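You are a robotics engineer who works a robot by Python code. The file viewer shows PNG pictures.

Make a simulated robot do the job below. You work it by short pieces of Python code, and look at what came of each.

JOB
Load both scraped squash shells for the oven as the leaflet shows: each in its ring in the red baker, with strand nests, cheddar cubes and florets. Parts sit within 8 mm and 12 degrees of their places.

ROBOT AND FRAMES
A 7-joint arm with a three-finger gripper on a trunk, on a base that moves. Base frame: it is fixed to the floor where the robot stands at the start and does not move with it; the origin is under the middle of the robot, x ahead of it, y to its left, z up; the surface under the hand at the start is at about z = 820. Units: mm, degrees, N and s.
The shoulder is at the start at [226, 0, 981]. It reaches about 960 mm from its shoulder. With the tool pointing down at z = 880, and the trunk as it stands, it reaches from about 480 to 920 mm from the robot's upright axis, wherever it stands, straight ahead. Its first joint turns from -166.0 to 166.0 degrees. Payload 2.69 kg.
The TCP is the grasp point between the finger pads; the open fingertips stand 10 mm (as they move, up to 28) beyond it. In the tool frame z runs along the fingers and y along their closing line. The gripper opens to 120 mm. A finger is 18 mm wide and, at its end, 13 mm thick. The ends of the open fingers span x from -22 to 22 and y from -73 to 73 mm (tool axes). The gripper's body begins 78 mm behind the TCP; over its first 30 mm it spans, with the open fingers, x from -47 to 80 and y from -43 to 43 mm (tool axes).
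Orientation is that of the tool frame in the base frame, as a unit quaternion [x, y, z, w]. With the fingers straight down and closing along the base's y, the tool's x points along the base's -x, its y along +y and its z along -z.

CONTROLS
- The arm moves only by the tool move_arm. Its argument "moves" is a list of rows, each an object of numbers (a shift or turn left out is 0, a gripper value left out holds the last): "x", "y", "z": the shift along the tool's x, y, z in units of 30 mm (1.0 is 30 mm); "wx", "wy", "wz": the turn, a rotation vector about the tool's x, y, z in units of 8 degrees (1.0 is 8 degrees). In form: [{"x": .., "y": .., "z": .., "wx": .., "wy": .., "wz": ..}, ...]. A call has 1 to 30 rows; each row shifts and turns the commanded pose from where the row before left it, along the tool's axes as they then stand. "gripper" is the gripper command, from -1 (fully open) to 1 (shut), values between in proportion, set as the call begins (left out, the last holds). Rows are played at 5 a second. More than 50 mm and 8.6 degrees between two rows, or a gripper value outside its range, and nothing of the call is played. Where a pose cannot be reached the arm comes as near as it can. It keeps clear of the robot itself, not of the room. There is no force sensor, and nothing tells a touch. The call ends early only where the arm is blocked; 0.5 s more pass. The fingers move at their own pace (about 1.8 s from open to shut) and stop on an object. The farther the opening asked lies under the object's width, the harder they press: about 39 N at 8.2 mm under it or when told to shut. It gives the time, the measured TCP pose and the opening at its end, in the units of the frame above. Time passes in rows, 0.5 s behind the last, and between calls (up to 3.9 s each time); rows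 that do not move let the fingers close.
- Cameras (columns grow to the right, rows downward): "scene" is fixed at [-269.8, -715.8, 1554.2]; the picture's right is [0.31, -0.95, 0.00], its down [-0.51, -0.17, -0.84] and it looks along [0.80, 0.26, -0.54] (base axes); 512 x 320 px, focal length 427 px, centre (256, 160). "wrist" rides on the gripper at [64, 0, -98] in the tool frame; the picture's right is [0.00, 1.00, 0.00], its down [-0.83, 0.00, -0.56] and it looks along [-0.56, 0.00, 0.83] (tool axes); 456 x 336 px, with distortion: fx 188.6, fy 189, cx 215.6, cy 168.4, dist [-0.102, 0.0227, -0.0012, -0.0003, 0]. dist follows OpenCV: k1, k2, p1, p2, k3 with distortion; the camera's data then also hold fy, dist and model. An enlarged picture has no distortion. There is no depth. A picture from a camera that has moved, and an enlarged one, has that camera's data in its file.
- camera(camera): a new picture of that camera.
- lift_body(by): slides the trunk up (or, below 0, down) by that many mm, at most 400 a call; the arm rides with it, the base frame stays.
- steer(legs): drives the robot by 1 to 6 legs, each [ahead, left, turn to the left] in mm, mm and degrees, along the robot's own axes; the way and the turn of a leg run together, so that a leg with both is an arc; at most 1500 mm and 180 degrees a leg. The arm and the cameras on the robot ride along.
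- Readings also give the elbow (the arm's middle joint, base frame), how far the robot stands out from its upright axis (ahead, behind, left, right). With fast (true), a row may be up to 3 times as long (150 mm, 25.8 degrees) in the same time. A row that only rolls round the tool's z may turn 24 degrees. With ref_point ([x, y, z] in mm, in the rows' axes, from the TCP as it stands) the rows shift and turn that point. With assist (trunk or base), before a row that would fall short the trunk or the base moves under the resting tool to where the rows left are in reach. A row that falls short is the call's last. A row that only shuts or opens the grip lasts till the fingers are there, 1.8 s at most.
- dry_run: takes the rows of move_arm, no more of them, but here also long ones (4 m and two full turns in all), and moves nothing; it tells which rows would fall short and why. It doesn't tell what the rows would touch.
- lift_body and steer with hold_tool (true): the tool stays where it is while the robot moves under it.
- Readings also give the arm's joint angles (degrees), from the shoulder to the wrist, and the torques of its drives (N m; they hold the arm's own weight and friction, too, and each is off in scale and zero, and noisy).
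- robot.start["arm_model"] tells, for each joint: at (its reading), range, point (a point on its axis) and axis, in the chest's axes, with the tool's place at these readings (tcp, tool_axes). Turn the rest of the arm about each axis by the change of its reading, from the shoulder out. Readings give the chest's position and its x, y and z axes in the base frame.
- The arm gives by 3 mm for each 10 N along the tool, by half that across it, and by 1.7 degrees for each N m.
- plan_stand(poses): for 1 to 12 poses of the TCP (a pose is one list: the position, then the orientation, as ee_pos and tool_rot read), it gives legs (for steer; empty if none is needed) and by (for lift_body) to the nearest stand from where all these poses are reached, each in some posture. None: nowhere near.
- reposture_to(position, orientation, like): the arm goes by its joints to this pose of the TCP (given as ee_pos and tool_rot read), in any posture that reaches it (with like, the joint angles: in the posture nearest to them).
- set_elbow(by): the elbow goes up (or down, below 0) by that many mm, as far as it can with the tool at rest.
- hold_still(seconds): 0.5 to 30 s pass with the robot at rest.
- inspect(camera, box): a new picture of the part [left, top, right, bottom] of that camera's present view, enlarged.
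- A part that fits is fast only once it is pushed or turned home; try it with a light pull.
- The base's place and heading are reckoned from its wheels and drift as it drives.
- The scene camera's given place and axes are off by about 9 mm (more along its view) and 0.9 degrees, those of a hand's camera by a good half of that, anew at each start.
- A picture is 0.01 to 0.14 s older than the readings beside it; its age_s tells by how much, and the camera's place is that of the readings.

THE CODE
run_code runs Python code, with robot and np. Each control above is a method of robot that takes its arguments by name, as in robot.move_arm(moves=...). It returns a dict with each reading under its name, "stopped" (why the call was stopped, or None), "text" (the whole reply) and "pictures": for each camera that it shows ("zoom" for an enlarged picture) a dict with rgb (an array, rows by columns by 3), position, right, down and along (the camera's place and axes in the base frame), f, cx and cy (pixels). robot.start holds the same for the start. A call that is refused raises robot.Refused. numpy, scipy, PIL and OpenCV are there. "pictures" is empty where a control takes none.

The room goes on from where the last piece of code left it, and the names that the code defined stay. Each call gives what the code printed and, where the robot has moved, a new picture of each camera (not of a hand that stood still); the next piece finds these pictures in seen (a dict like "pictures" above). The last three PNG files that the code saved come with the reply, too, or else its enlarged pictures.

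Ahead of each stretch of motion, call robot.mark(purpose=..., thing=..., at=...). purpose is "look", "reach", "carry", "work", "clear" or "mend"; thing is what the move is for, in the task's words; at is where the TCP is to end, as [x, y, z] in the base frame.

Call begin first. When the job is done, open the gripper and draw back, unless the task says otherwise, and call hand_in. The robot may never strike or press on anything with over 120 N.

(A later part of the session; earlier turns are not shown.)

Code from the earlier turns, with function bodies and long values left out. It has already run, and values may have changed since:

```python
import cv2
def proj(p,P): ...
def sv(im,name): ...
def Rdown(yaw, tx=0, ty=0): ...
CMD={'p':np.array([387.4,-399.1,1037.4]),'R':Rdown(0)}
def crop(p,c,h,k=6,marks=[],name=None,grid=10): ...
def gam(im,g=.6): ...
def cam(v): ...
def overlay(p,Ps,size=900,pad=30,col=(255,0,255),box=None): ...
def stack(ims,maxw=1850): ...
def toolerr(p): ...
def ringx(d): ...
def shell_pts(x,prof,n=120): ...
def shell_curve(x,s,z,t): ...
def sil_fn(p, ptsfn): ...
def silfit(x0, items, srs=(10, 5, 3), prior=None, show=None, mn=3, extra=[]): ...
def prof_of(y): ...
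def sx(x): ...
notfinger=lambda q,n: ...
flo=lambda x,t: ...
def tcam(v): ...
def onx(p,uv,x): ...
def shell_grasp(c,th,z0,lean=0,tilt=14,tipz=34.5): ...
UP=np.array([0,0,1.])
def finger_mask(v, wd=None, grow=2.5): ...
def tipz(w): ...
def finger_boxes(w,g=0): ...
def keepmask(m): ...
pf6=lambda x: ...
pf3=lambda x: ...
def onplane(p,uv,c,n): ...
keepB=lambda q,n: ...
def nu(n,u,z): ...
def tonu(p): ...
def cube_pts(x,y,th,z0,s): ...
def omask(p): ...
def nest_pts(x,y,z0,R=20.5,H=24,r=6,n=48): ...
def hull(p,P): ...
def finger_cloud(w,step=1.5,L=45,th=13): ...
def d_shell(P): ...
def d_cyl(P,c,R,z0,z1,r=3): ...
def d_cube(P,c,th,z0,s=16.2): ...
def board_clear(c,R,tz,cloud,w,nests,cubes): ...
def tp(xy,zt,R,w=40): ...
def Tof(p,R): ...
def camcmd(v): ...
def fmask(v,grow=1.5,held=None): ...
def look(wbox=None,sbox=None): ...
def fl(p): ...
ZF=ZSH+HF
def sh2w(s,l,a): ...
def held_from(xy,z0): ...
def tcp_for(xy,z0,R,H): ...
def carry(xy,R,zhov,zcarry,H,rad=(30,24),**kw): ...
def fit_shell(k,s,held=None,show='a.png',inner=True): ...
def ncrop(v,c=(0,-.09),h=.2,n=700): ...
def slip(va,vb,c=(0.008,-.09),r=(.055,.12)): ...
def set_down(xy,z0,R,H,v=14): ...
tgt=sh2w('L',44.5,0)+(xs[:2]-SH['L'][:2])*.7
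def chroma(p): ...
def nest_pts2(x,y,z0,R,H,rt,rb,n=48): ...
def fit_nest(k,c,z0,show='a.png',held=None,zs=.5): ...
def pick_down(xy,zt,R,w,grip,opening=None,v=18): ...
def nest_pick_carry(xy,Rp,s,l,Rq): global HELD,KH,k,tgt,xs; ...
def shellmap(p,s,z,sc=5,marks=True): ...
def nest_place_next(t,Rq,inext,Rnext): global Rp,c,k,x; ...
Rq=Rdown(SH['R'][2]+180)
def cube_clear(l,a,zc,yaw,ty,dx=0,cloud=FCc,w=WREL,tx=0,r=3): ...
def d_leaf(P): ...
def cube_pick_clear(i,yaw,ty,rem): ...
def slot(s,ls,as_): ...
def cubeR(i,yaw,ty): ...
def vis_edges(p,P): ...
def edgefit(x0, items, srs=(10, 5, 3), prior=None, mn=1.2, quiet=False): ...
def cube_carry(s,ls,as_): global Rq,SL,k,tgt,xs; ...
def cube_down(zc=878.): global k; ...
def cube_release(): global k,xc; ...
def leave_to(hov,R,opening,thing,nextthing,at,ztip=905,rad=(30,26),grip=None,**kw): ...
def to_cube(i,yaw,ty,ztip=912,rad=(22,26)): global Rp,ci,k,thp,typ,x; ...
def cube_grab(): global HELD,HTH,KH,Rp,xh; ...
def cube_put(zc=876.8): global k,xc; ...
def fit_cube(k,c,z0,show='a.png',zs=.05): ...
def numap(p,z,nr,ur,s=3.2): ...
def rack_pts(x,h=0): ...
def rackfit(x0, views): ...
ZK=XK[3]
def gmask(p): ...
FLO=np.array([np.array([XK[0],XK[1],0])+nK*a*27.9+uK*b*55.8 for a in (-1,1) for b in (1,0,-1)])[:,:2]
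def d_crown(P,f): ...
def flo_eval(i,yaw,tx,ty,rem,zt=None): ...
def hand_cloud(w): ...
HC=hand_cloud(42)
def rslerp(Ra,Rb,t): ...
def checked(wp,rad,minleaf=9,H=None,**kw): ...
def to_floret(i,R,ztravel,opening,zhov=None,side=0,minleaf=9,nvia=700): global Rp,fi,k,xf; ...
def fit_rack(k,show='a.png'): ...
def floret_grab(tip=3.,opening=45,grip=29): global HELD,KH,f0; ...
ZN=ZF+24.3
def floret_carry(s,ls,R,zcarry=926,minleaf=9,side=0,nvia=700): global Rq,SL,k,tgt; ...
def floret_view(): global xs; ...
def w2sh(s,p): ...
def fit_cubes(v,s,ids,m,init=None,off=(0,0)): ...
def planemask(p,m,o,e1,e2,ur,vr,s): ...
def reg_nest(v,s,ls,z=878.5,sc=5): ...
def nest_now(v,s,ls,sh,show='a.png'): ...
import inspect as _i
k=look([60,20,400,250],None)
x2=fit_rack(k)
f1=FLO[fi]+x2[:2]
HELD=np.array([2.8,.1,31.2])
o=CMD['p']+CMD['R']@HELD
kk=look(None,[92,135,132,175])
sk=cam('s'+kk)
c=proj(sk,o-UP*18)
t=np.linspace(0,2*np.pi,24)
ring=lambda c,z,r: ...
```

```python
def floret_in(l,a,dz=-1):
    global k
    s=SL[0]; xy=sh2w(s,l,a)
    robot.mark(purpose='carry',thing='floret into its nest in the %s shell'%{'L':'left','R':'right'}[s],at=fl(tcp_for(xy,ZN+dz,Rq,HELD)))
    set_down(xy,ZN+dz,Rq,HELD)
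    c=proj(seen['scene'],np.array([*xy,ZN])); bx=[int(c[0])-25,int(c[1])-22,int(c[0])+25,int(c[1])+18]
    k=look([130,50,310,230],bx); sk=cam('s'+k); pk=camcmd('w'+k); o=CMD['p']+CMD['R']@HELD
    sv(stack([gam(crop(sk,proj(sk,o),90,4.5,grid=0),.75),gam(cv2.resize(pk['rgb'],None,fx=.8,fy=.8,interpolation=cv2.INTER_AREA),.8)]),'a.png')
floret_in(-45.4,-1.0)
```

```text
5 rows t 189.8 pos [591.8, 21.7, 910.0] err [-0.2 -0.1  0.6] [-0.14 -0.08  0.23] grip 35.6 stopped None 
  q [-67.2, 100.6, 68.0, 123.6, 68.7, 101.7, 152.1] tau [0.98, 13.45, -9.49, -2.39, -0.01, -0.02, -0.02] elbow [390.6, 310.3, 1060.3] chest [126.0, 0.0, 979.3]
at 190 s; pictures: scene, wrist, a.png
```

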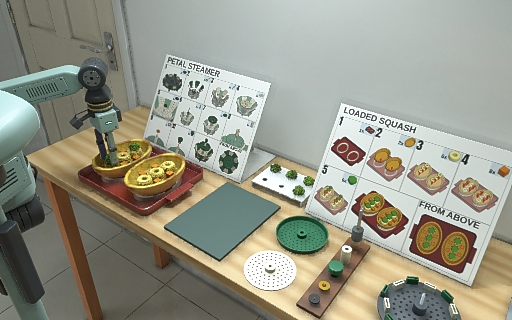

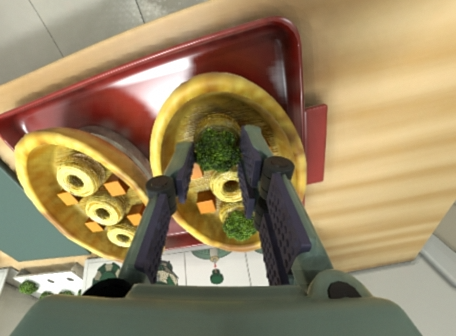

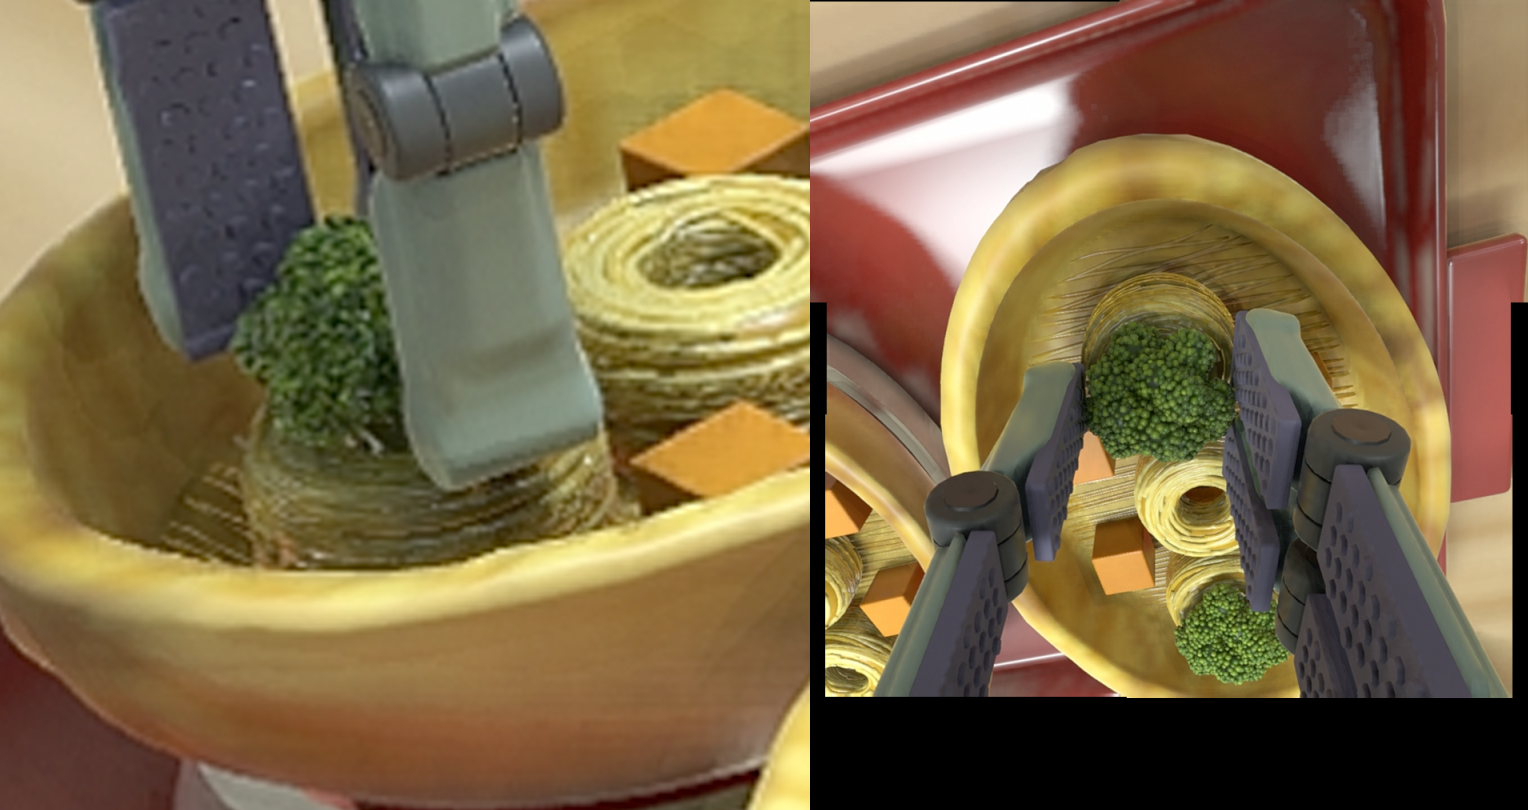

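```python
print(HC.shape, HC.min(0), HC.max(0))
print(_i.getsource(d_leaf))
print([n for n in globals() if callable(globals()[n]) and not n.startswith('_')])
for i in (3,4,2,5):
    print(i, np.round(tonu(np.r_[FLO[i],0]),1))
    for yaw in (-60,-45,-30,-17,0,15,28,40,55,73):
        R=Rdown(yaw); p=tp(FLO[i],ZK+2,R,41)
        print('  ',yaw, round(min(d_leaf(HC@R.T+p+UP*dz) for dz in (0,10,20,40)),1),end='')
    print()
```

```text
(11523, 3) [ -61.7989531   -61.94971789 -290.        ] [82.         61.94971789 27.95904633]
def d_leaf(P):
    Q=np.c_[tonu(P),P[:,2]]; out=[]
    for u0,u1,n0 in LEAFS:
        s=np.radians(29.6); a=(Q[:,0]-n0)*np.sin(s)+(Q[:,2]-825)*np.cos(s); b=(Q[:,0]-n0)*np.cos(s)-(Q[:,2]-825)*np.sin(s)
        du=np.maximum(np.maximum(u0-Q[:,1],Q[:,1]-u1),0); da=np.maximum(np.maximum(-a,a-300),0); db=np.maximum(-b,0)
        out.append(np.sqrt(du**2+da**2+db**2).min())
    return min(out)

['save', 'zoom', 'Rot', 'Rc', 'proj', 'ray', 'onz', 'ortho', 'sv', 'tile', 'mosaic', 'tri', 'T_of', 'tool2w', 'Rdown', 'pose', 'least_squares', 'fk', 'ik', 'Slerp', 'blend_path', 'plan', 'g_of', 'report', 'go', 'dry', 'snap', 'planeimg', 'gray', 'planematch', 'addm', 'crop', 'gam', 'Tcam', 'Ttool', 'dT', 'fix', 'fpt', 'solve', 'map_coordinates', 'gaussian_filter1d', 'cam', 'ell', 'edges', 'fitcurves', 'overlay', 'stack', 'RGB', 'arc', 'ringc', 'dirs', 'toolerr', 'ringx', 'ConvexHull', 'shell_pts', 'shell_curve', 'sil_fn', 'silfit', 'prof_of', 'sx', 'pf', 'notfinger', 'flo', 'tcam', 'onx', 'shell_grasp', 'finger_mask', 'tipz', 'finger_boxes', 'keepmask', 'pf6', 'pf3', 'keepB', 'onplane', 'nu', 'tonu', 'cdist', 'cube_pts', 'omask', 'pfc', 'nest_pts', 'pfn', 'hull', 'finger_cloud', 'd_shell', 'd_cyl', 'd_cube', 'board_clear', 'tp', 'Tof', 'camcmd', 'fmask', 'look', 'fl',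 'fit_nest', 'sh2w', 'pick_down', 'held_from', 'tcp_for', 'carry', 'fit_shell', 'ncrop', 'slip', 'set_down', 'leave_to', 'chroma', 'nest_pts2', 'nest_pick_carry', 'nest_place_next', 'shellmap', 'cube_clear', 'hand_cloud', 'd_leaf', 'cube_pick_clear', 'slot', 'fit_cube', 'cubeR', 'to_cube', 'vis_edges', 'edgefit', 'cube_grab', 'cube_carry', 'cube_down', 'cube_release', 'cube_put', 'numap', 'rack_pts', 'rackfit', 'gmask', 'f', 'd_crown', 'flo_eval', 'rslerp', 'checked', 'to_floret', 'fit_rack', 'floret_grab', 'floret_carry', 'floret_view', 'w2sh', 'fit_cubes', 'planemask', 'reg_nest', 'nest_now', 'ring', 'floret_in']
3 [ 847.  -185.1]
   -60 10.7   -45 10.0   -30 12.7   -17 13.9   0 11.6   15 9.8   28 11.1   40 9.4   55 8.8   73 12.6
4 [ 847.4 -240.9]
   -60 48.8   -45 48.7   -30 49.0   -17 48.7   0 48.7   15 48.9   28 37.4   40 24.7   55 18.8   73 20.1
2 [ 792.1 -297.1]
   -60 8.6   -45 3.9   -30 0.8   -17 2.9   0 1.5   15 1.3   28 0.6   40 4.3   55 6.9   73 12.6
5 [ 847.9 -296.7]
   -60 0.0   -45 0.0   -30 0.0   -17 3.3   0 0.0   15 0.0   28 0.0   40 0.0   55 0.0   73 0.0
at 190 s; pictures: none, as the robot has not moved
```

```python
to_floret(3,Rdown(28),921,41,nvia=680,side=-4)
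```

```text
n,u,z: [(559, 194, 893), (561, 188, 917), (572, 153, 921), (584, 113, 921), (596, 74, 921), (609, 34, 921), (621, -5, 921), (633, -45, 921), (645, -85, 921), (659, -124, 920), (680, -160, 919), (713, -184, 916), (754, -192, 911), (795, -190, 905), (828, -189, 901), (845, -189, 890), (847, -189, 882)]
leaflet clearance 16.5
1 rows t 190.4 pos [592.3, 21.9, 910.1] err [0.3 0.1 0.7] [-0.14 -0.08  0.23] grip 41.3 stopped None 
  q [-67.2, 100.6, 68.0, 123.5, 68.8, 101.7, 152.2] tau [0.65, 13.38, -9.48, -2.69, -0.2, 0.04, -0.01] elbow [392.0, 311.1, 1058.7] chest [126.0, 0.0, 979.3]
17 rows t 194.3 pos [754.9, -429.7, 910.9] err [ 0.9 -0.   0.5] [ 0.14 -0.08  0.02] grip 40.5 stopped None 
  q [19.1, 107.4, 97.6, 39.0, 73.2, 98.9, 93.9] tau [1.1, 25.08, -5.85, -2.64, -0.22, 0.15, 0.08] elbow [540.6, -145.3, 1080.3] chest [126.4, 0.9, 978.5]
fit [-0.44 -2.26 -1.85] n [36, 45, 64, 19] med [0.31, 0.36, 0.7, 0.19]
crown centroid off (n,u) -0.8 0.2 R 17.0
at 194 s; pictures: scene, wrist, a.png
```

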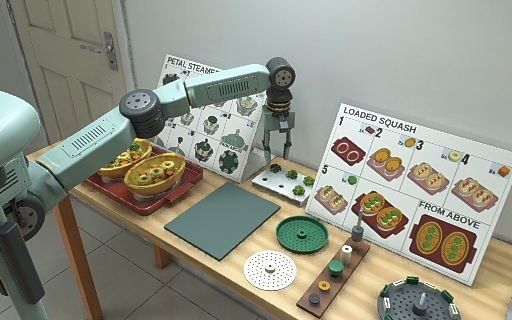

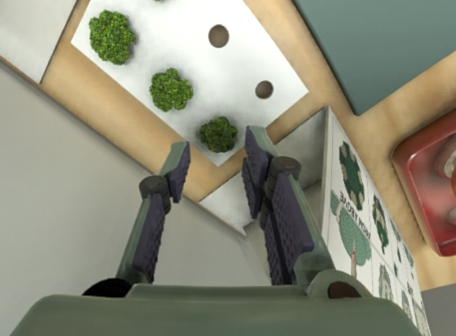

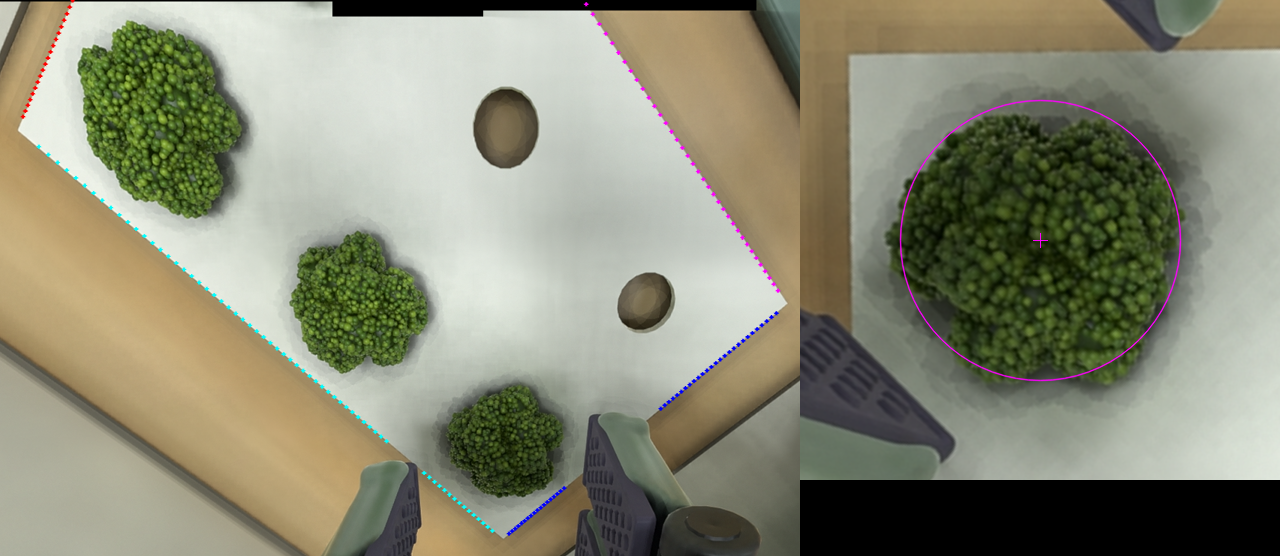

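```python
def grab2(**kw):
    global k,x2,HELD
    floret_grab(**kw)
    k=look([60,20,400,250],None); x2=fit_rack(k); H=held_from(FLO[fi]+x2[:2],ZK+x2[2]); print('HELD planned',HELD.round(1),'measured',H.round(1)); return H
H=grab2()
```

```text
5 rows t 195.7 pos [756.7, -428.3, 871.6] err [ 1.9 -0.2 -0.1] [ 0.14 -0.08  0.02] grip 44.7 stopped None 
  q [16.9, 104.8, 98.1, 43.8, 74.1, 95.2, 91.8] tau [1.09, 25.58, -6.93, -2.17, -0.11, -0.02, 0.01] elbow [548.3, -135.2, 1064.0] chest [126.5, 0.9, 978.5]
1 rows t 196.7 pos [756.7, -428.3, 871.6] err [ 1.9 -0.2 -0.1] [ 0.14 -0.08  0.02] grip 35.3 stopped None 
  q [16.9, 104.8, 98.1, 43.8, 74.1, 95.2, 91.8] tau [1.37, 25.57, -7.1, -2.1, -0.1, 0.05, 0.08] elbow [548.3, -135.2, 1064.0] chest [126.5, 0.9, 978.5]
fit [-0.65 -1.16 -0.76] n [31, 37, 52] med [0.44, 0.34, 0.66]
crown centroid off (n,u) -0.5 0.0 R 17.5
HELD planned [ 0.   0.  31.1] measured [-0.3  1.1 30. ]
at 197 s; pictures: scene, wrist, e.png, a.png
```

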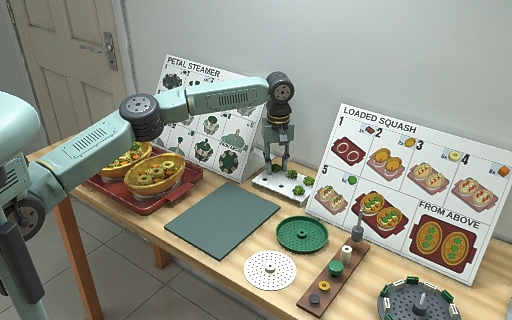

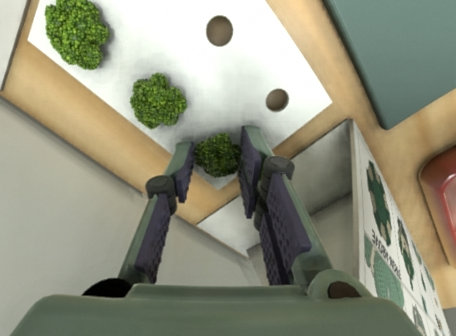

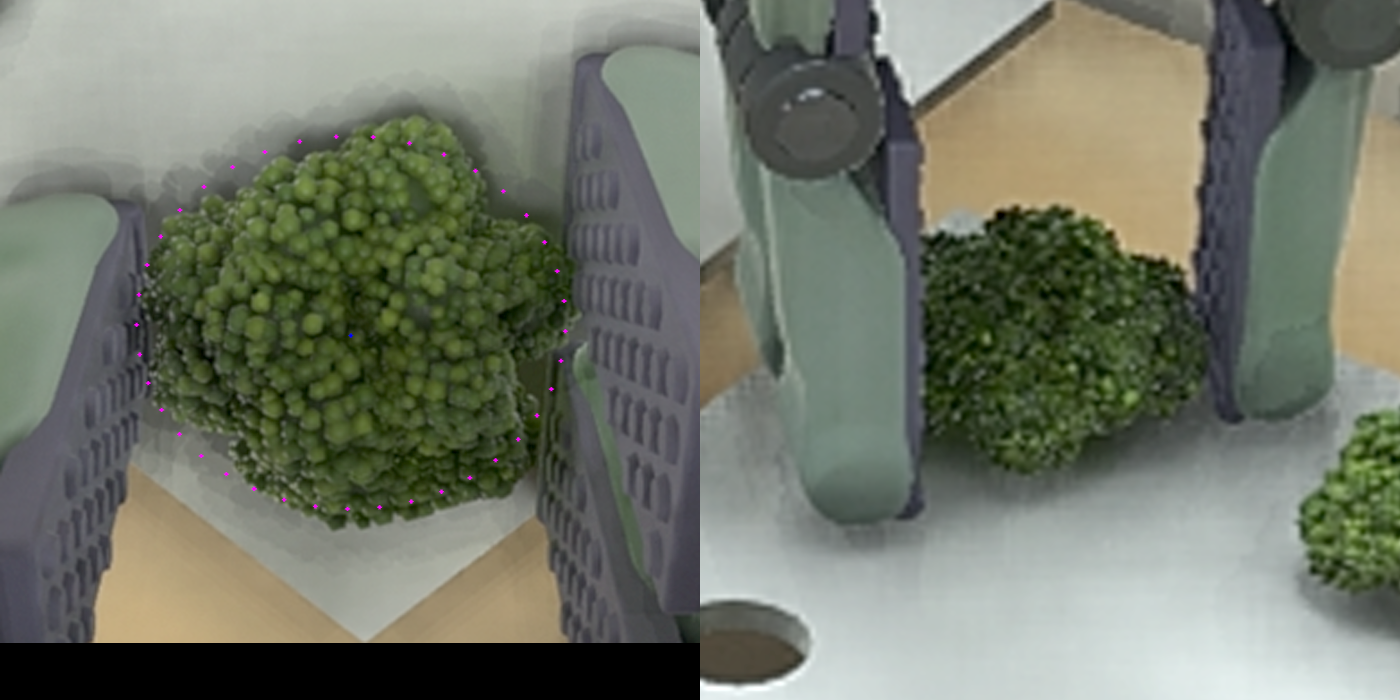

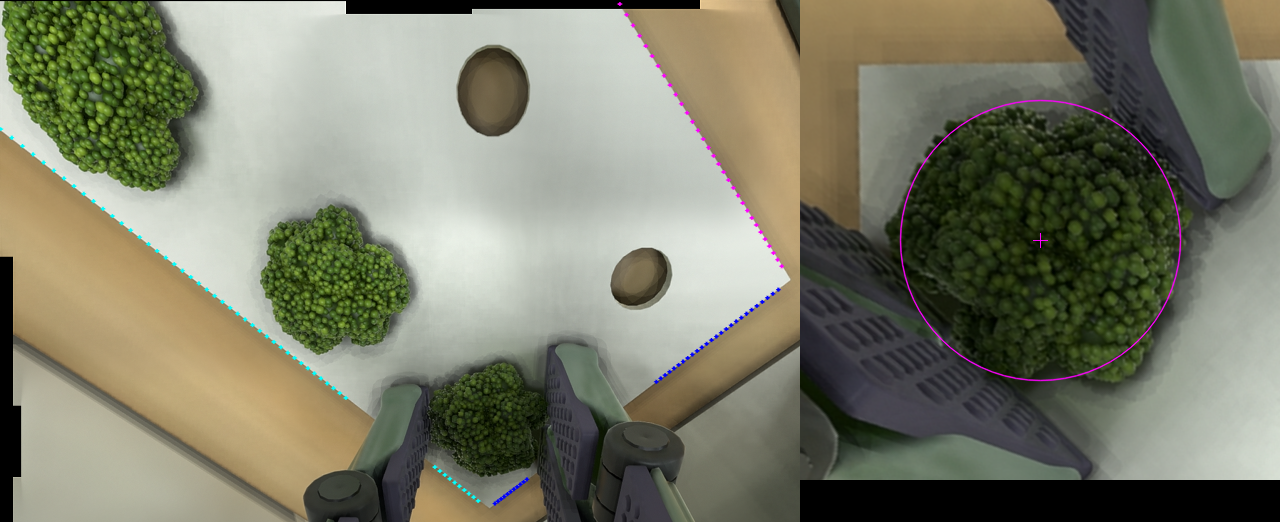

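```python
HELD=np.array([-.2,.4,30.5])
floret_carry('R',1,Rdown(22),zcarry=926,side=-5,nvia=690)
for ls in (1,0,-1): print(ls,reg_nest('w'+k,'R',ls))
def closer(z=14.5):
    o=CMD['p']+CMD['R']@HELD; c=proj(seen['scene'],o-UP*18); kk=look(None,[int(c[0])-20,int(c[1])-20,int(c[0])+20,int(c[1])+20]); sk=cam('s'+kk)
    sv(gam(overlay(sk,[ring(o,o[2]-z,5.2),ring(tgt,ZN-2.5,7.5),np.array([[*o[:2],z] for z in np.arange(860,925,2.)]),hull(sk,nest_pts2(tgt[0],tgt[1],ZF,20.4,25,9.8,4.7))],size=1000,pad=20),.8),'c.png')
closer()
```

```text
n,u,z: [(847, -186, 849), (846, -187, 866), (838, -191, 890), (806, -191, 901), (767, -191, 909), (730, -185, 917), (699, -163, 922), (680, -129, 925), (672, -91, 925), (665, -52, 926), (658, -13, 926), (653, 19, 926), (648, 43, 925), (646, 54, 914), (646, 54, 906)]
leaflet clearance 13.4
15 rows t 200.2 pos [633.7, -139.4, 934.7] err [-0.6 -1.1 -2. ] [-0.02  0.11  0.26] grip 35.3 stopped None 
  q [-40.5, 109.0, 73.8, 109.9, 66.4, 97.9, 84.0] tau [1.2, 14.39, -9.7, -3.41, -0.03, -0.05, 0.03] elbow [507.3, 193.8, 1107.1] chest [125.1, -0.7, 979.6]
fit [591.651, -124.602, 828.781, -16.101] n [64] med [0.79]
shell offset [ 0.1 -0.2]
1 (np.float64(0.7939095480329955), 1.4, 0.4, np.float64(288.6))
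0 (np.float64(0.8768977302995165), 0.8, 0.6, np.float64(426.96000000000004))
-1 (np.float64(0.8146226603811798), 0.4, 0.6, np.float64(548.8))
at 200 s; pictures: scene, wrist, a.png, c.png
```

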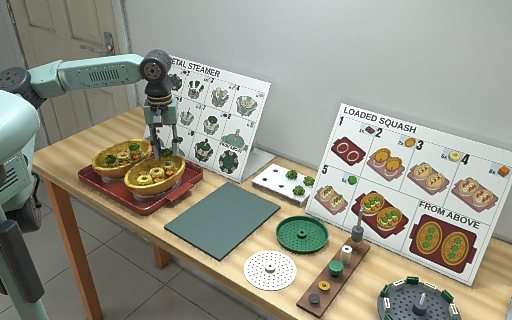

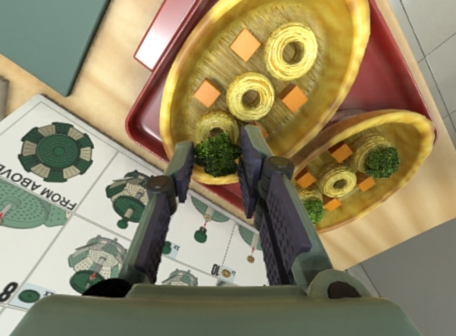

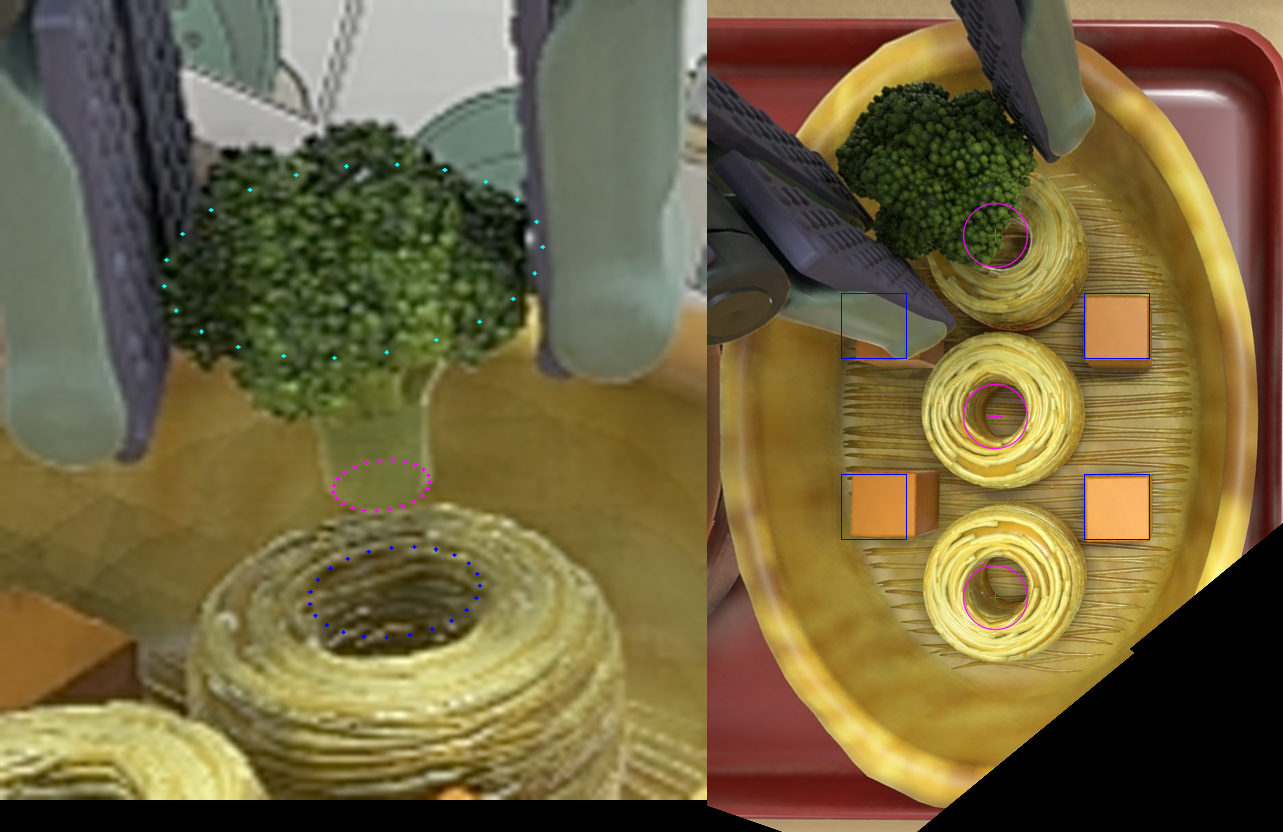

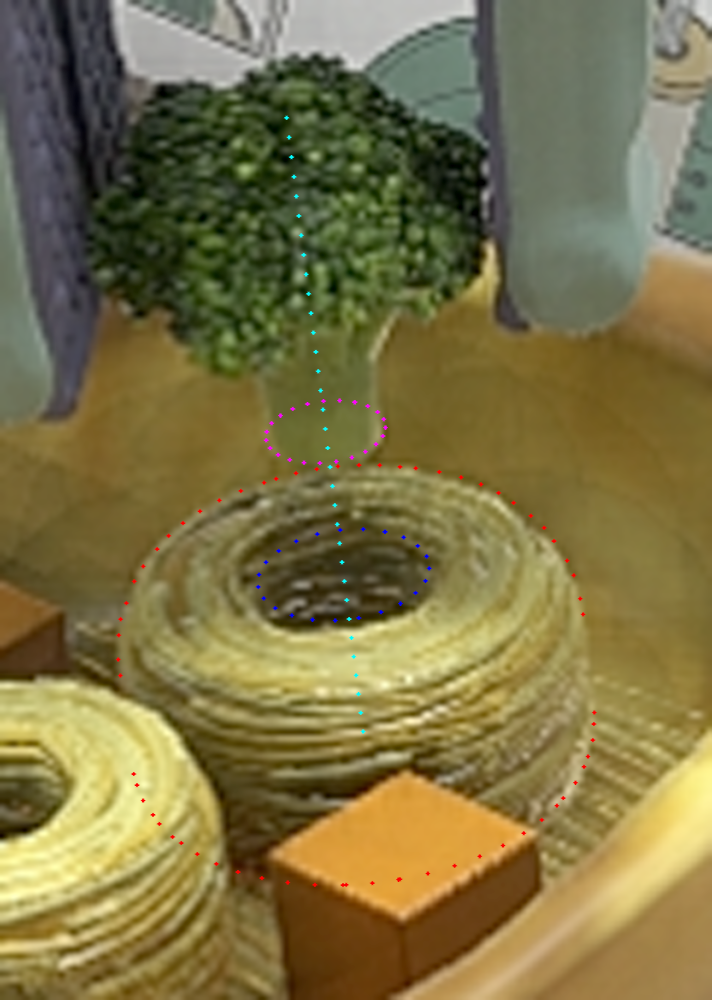

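```python
floret_in(44.9,-.8,dz=.2)
```

```text
5 rows t 201.5 pos [634.4, -137.9, 909.5] err [ 0.2  0.9 -0.4] [0.   0.   0.26] grip 35.3 stopped None 
  q [-40.7, 107.2, 76.1, 111.8, 68.7, 95.9, 83.4] tau [0.85, 14.92, -9.74, -3.16, -0.11, -0.03, -0.02] elbow [506.3, 197.9, 1096.4] chest [125.2, -0.7, 979.6]
at 202 s; pictures: scene, wrist, a.png
```

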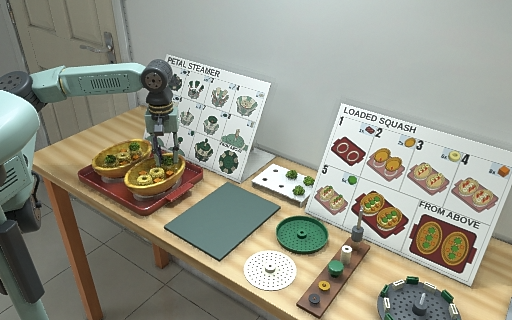

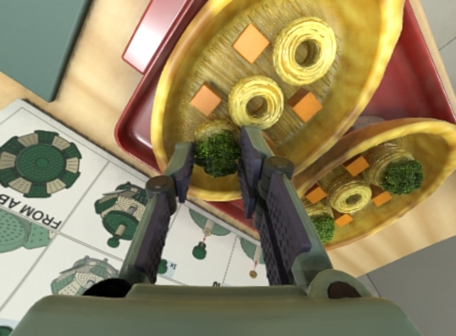

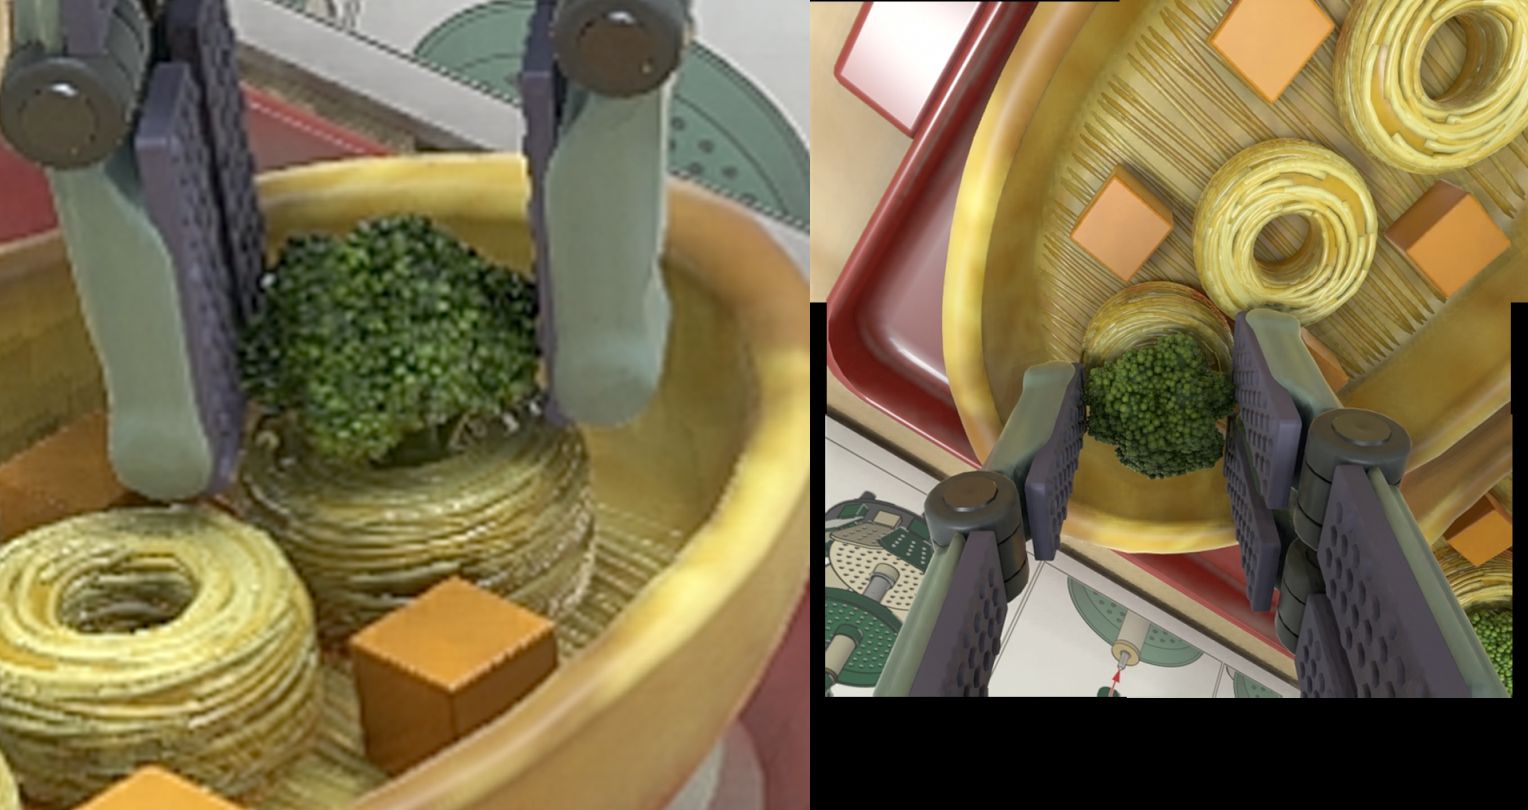

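```python
to_floret(4,Rdown(26),921,41,nvia=700)
```

```text
n,u,z: [(647, 53, 894), (648, 47, 917), (654, 11, 921), (661, -28, 921), (669, -69, 921), (676, -110, 921), (683, -150, 921), (695, -190, 920), (719, -223, 917), (756, -239, 912), (796, -240, 906), (829, -240, 901), (846, -240, 890), (847, -240, 882)]
leaflet clearance 52.2
1 rows t 202.4 pos [634.4, -137.9, 909.6] err [ 0.2  0.9 -0.3] [ 0.    0.   -0.21] grip 41.2 stopped None 
  q [-40.7, 107.1, 76.0, 111.8, 68.8, 96.0, 83.8] tau [0.92, 14.92, -9.79, -3.1, -0.21, 0.08, 0.06] elbow [506.3, 197.9, 1096.4] chest [125.2, -0.7, 979.6]
14 rows t 205.6 pos [740.1, -477.7, 911.3] err [0.9 1.6 0.9] [ 0.14 -0.09  0.13] grip 41.2 stopped None 
  q [32.6, 104.7, 97.1, 20.6, 78.3, 101.3, 100.5] tau [1.33, 27.65, -4.01, -1.58, -0.17, -0.02, 0.03] elbow [501.1, -216.8, 1068.1] chest [125.1, -0.9, 979.6]
fit [ 1.47 -1.64 -1.1 ] n [59, 21, 56, 53] med [0.32, 0.22, 0.1, 0.16]
crown centroid off (n,u) -0.2 -0.6 R 16.8
at 206 s; pictures: scene, wrist, a.png
```

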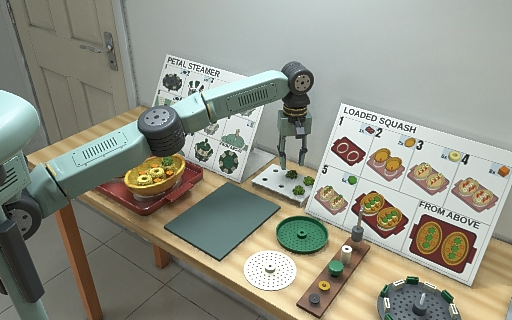

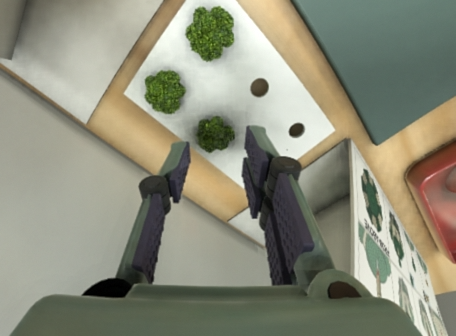

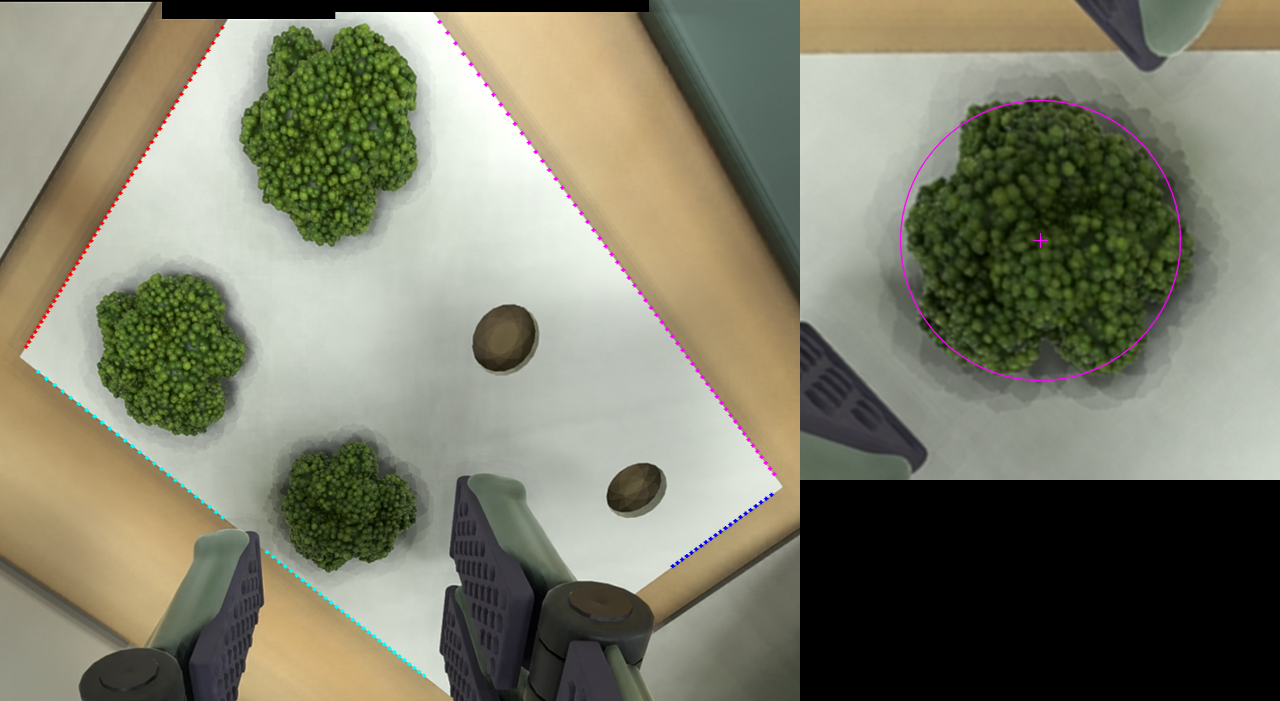

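```python
xf[:2]-=np.array([.6,0]); xf[2]=-1.2
H=grab2()
```

```text
5 rows t 206.8 pos [740.1, -481.3, 872.5] err [-0.  -0.4  0.2] [ 0.14 -0.09  0.13] grip 45.3 stopped None 
  q [29.2, 102.2, 96.9, 27.6, 78.3, 97.7, 97.0] tau [1.12, 26.85, -4.88, -1.35, -0.14, 0.05, -0.01] elbow [520.9, -204.5, 1050.9] chest [125.2, -0.7, 979.6]
1 rows t 207.9 pos [740.1, -481.2, 872.6] err [-0.  -0.3  0.3] [ 0.14 -0.09  0.24] grip 35.6 stopped None 
  q [29.2, 102.2, 96.9, 27.6, 78.3, 97.7, 97.0] tau [0.92, 26.87, -4.59, -1.38, -0.16, 0.12, 0.05] elbow [517.1, -201.2, 1054.5] chest [125.2, -0.7, 979.6]
fit [ 0.58 -1.37 -1.43] n [55, 25, 44, 47] med [0.47, 0.11, 0.07, 0.16]
crown centroid off (n,u) 0.3 -1.1 R 17.2
HELD planned [ 0.   0.  31.1] measured [ 0.1  0.4 31.3]
at 208 s; pictures: scene, wrist, e.png, a.png
```

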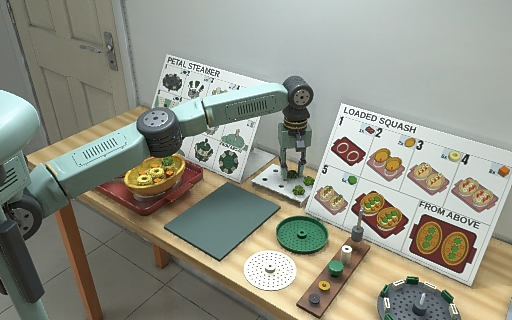

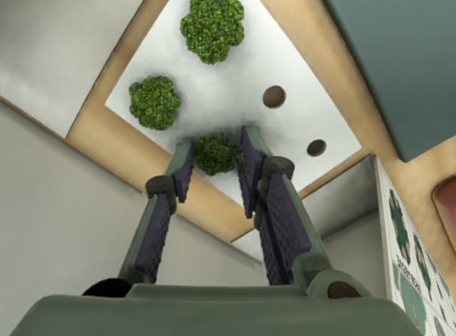

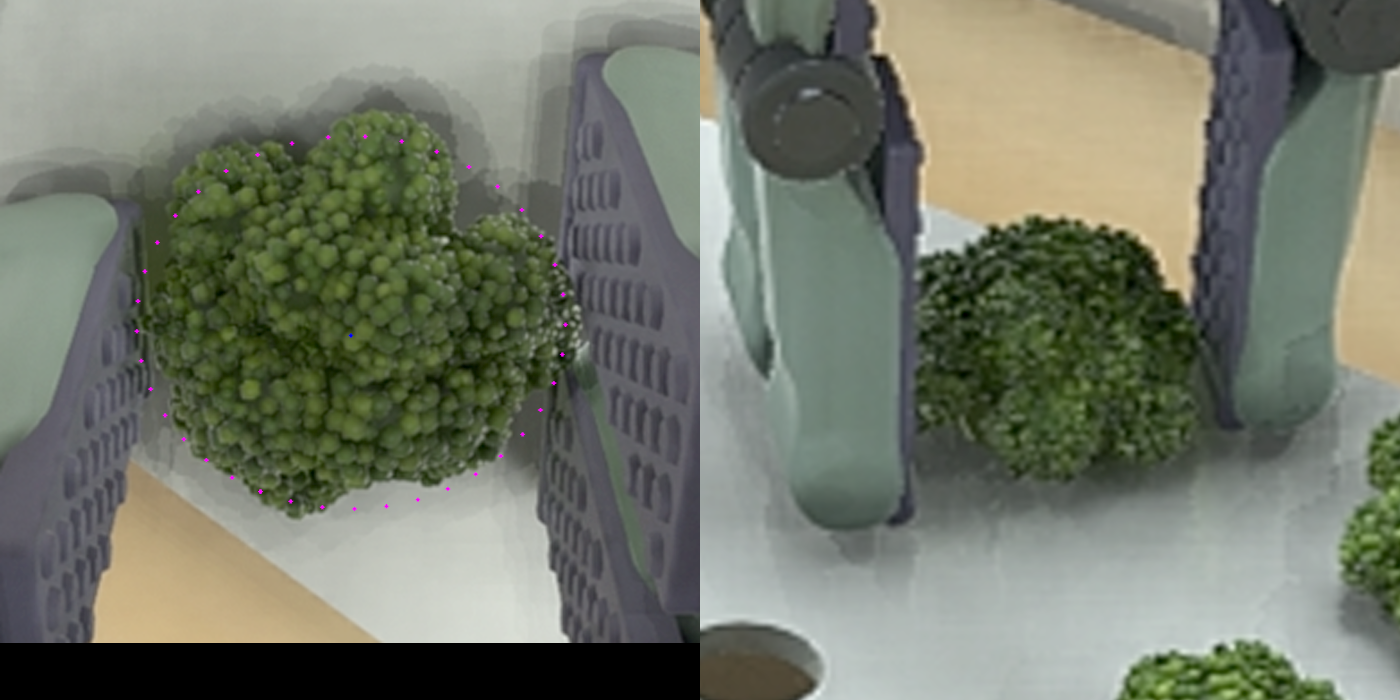

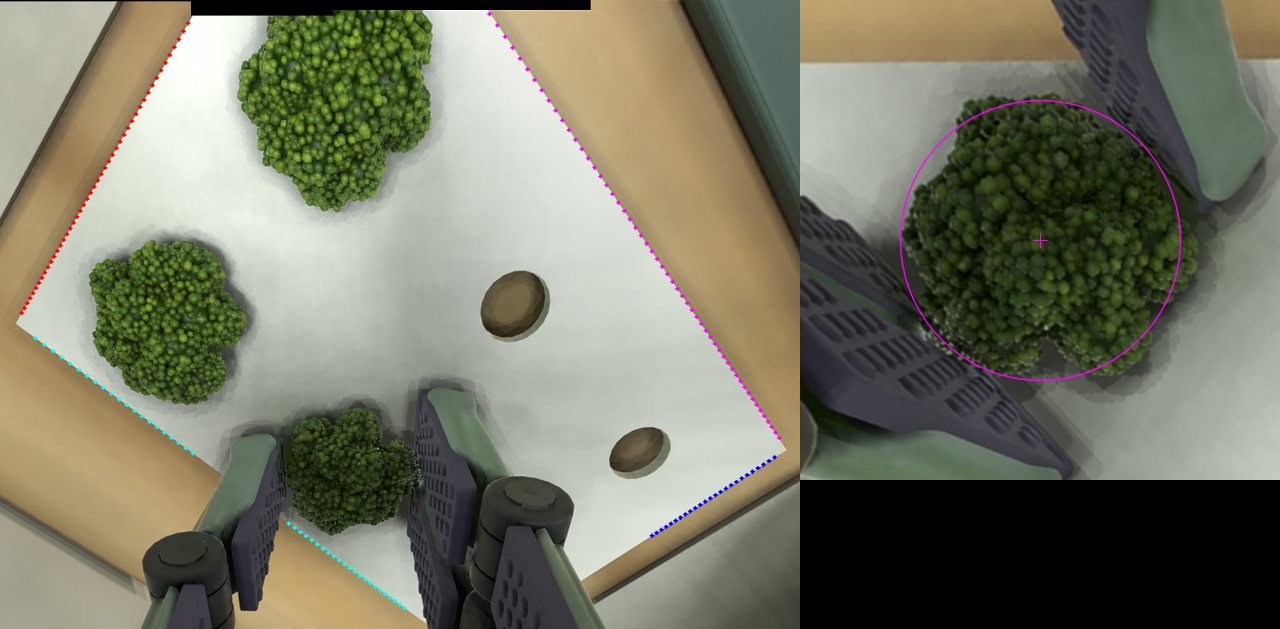

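```python
HELD=np.array([.1,0.,31.2])
floret_carry('R',-1,Rdown(-30),zcarry=926,nvia=690)
for ls in (0,-1): print(ls,reg_nest('w'+k,'R',ls))
closer()
```

```text
n,u,z: [(848, -242, 849), (848, -242, 866), (840, -241, 890), (807, -239, 900), (769, -237, 909), (732, -230, 916), (698, -211, 922), (671, -183, 925), (652, -150, 926), (636, -114, 926), (619, -79, 926), (603, -43, 926), (587, -8, 926), (573, 22, 926), (563, 45, 925), (558, 54, 913), (558, 54, 906)]
leaflet clearance 38.1
17 rows t 211.7 pos [551.1, -113.0, 938.4] err [ 0.8 -1.3  1. ] [ 0.02 -0.36  0.09] grip 35.6 stopped None 
  q [-48.2, 106.8, 65.0, 125.1, 62.0, 99.5, 126.8] tau [1.75, 11.82, -8.7, -4.45, -0.14, 0.09, 0.0] elbow [476.9, 232.7, 1096.1] chest [127.3, 0.3, 979.6]
fit [589.81, -121.815, 826.183, -15.919] n [76] med [1.37]
shell offset [-1.8  2.6]
0 (np.float64(0.8738305478574399), -3.8, 2.4, np.float64(169.32))
-1 (np.float64(0.8502311973377181), -3.4, 2.2, np.float64(338.91999999999996))
at 212 s; pictures: scene, wrist, a.png, c.png
```

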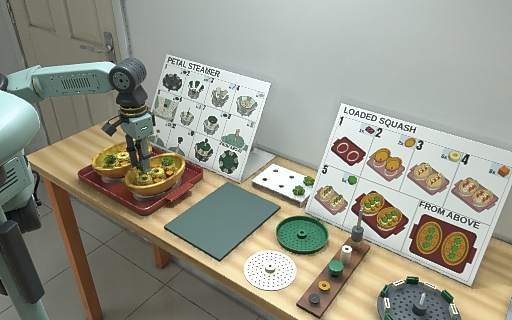

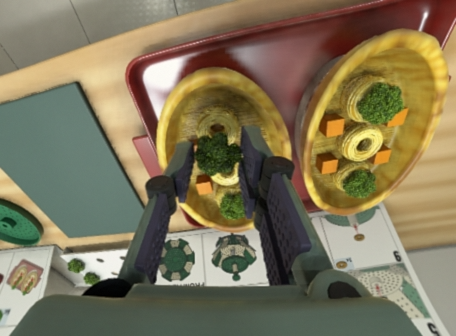

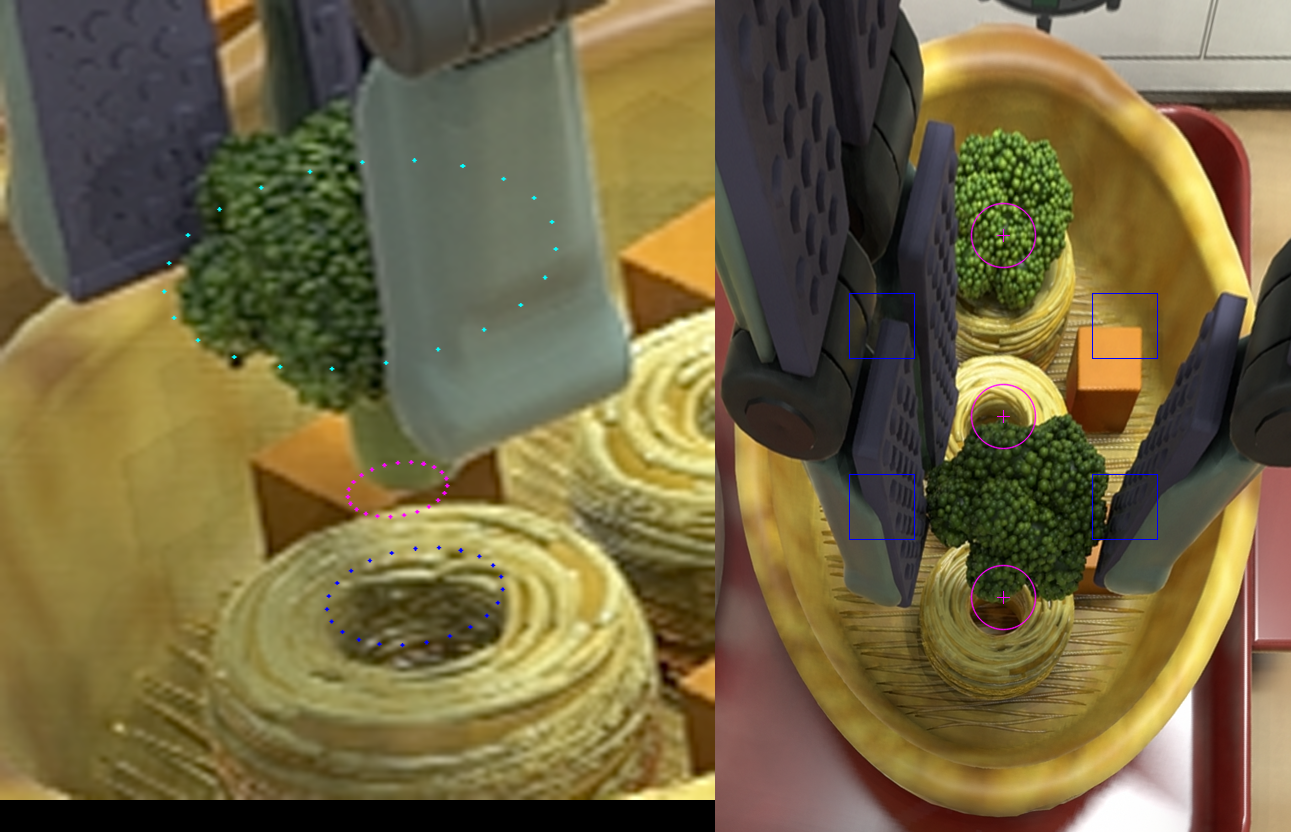

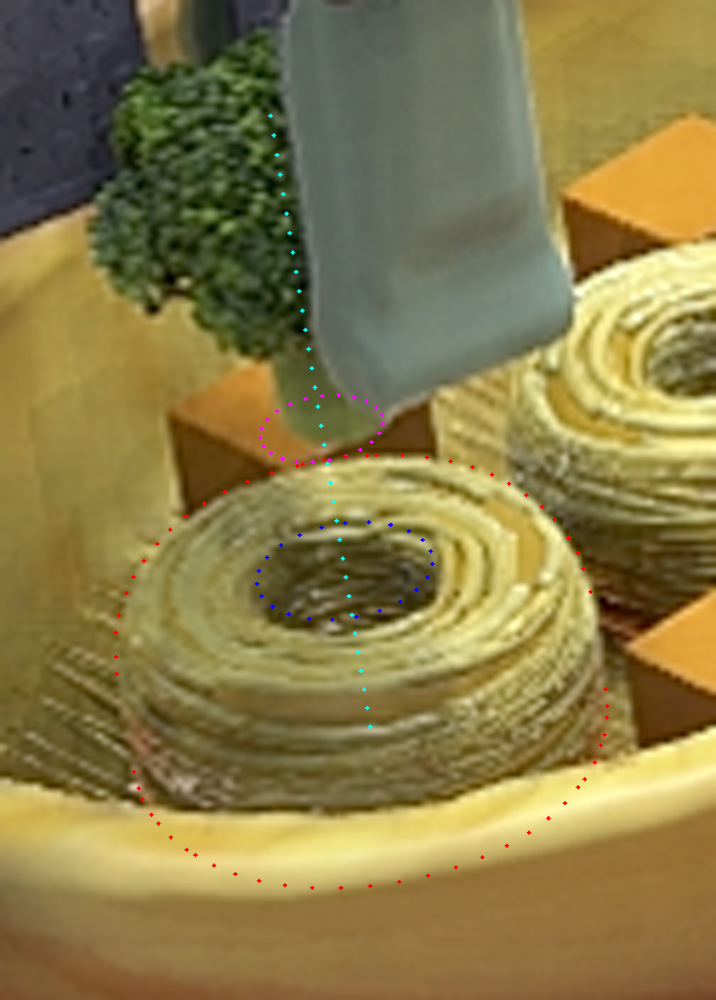

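```python
floret_in(-44.5,.3,dz=-.8)
```

```text
5 rows t 213.0 pos [550.1, -111.8, 908.8] err [ 0.9 -0.7 -0.8] [-0.09 -0.33  0.2 ] grip 35.6 stopped None 
  q [-48.9, 105.0, 68.4, 128.1, 65.1, 96.8, 126.2] tau [0.95, 12.36, -8.58, -3.25, -0.03, 0.05, 0.06] elbow [479.4, 235.8, 1083.1] chest [125.5, -0.1, 981.1]
at 213 s; pictures: scene, wrist, a.png
```

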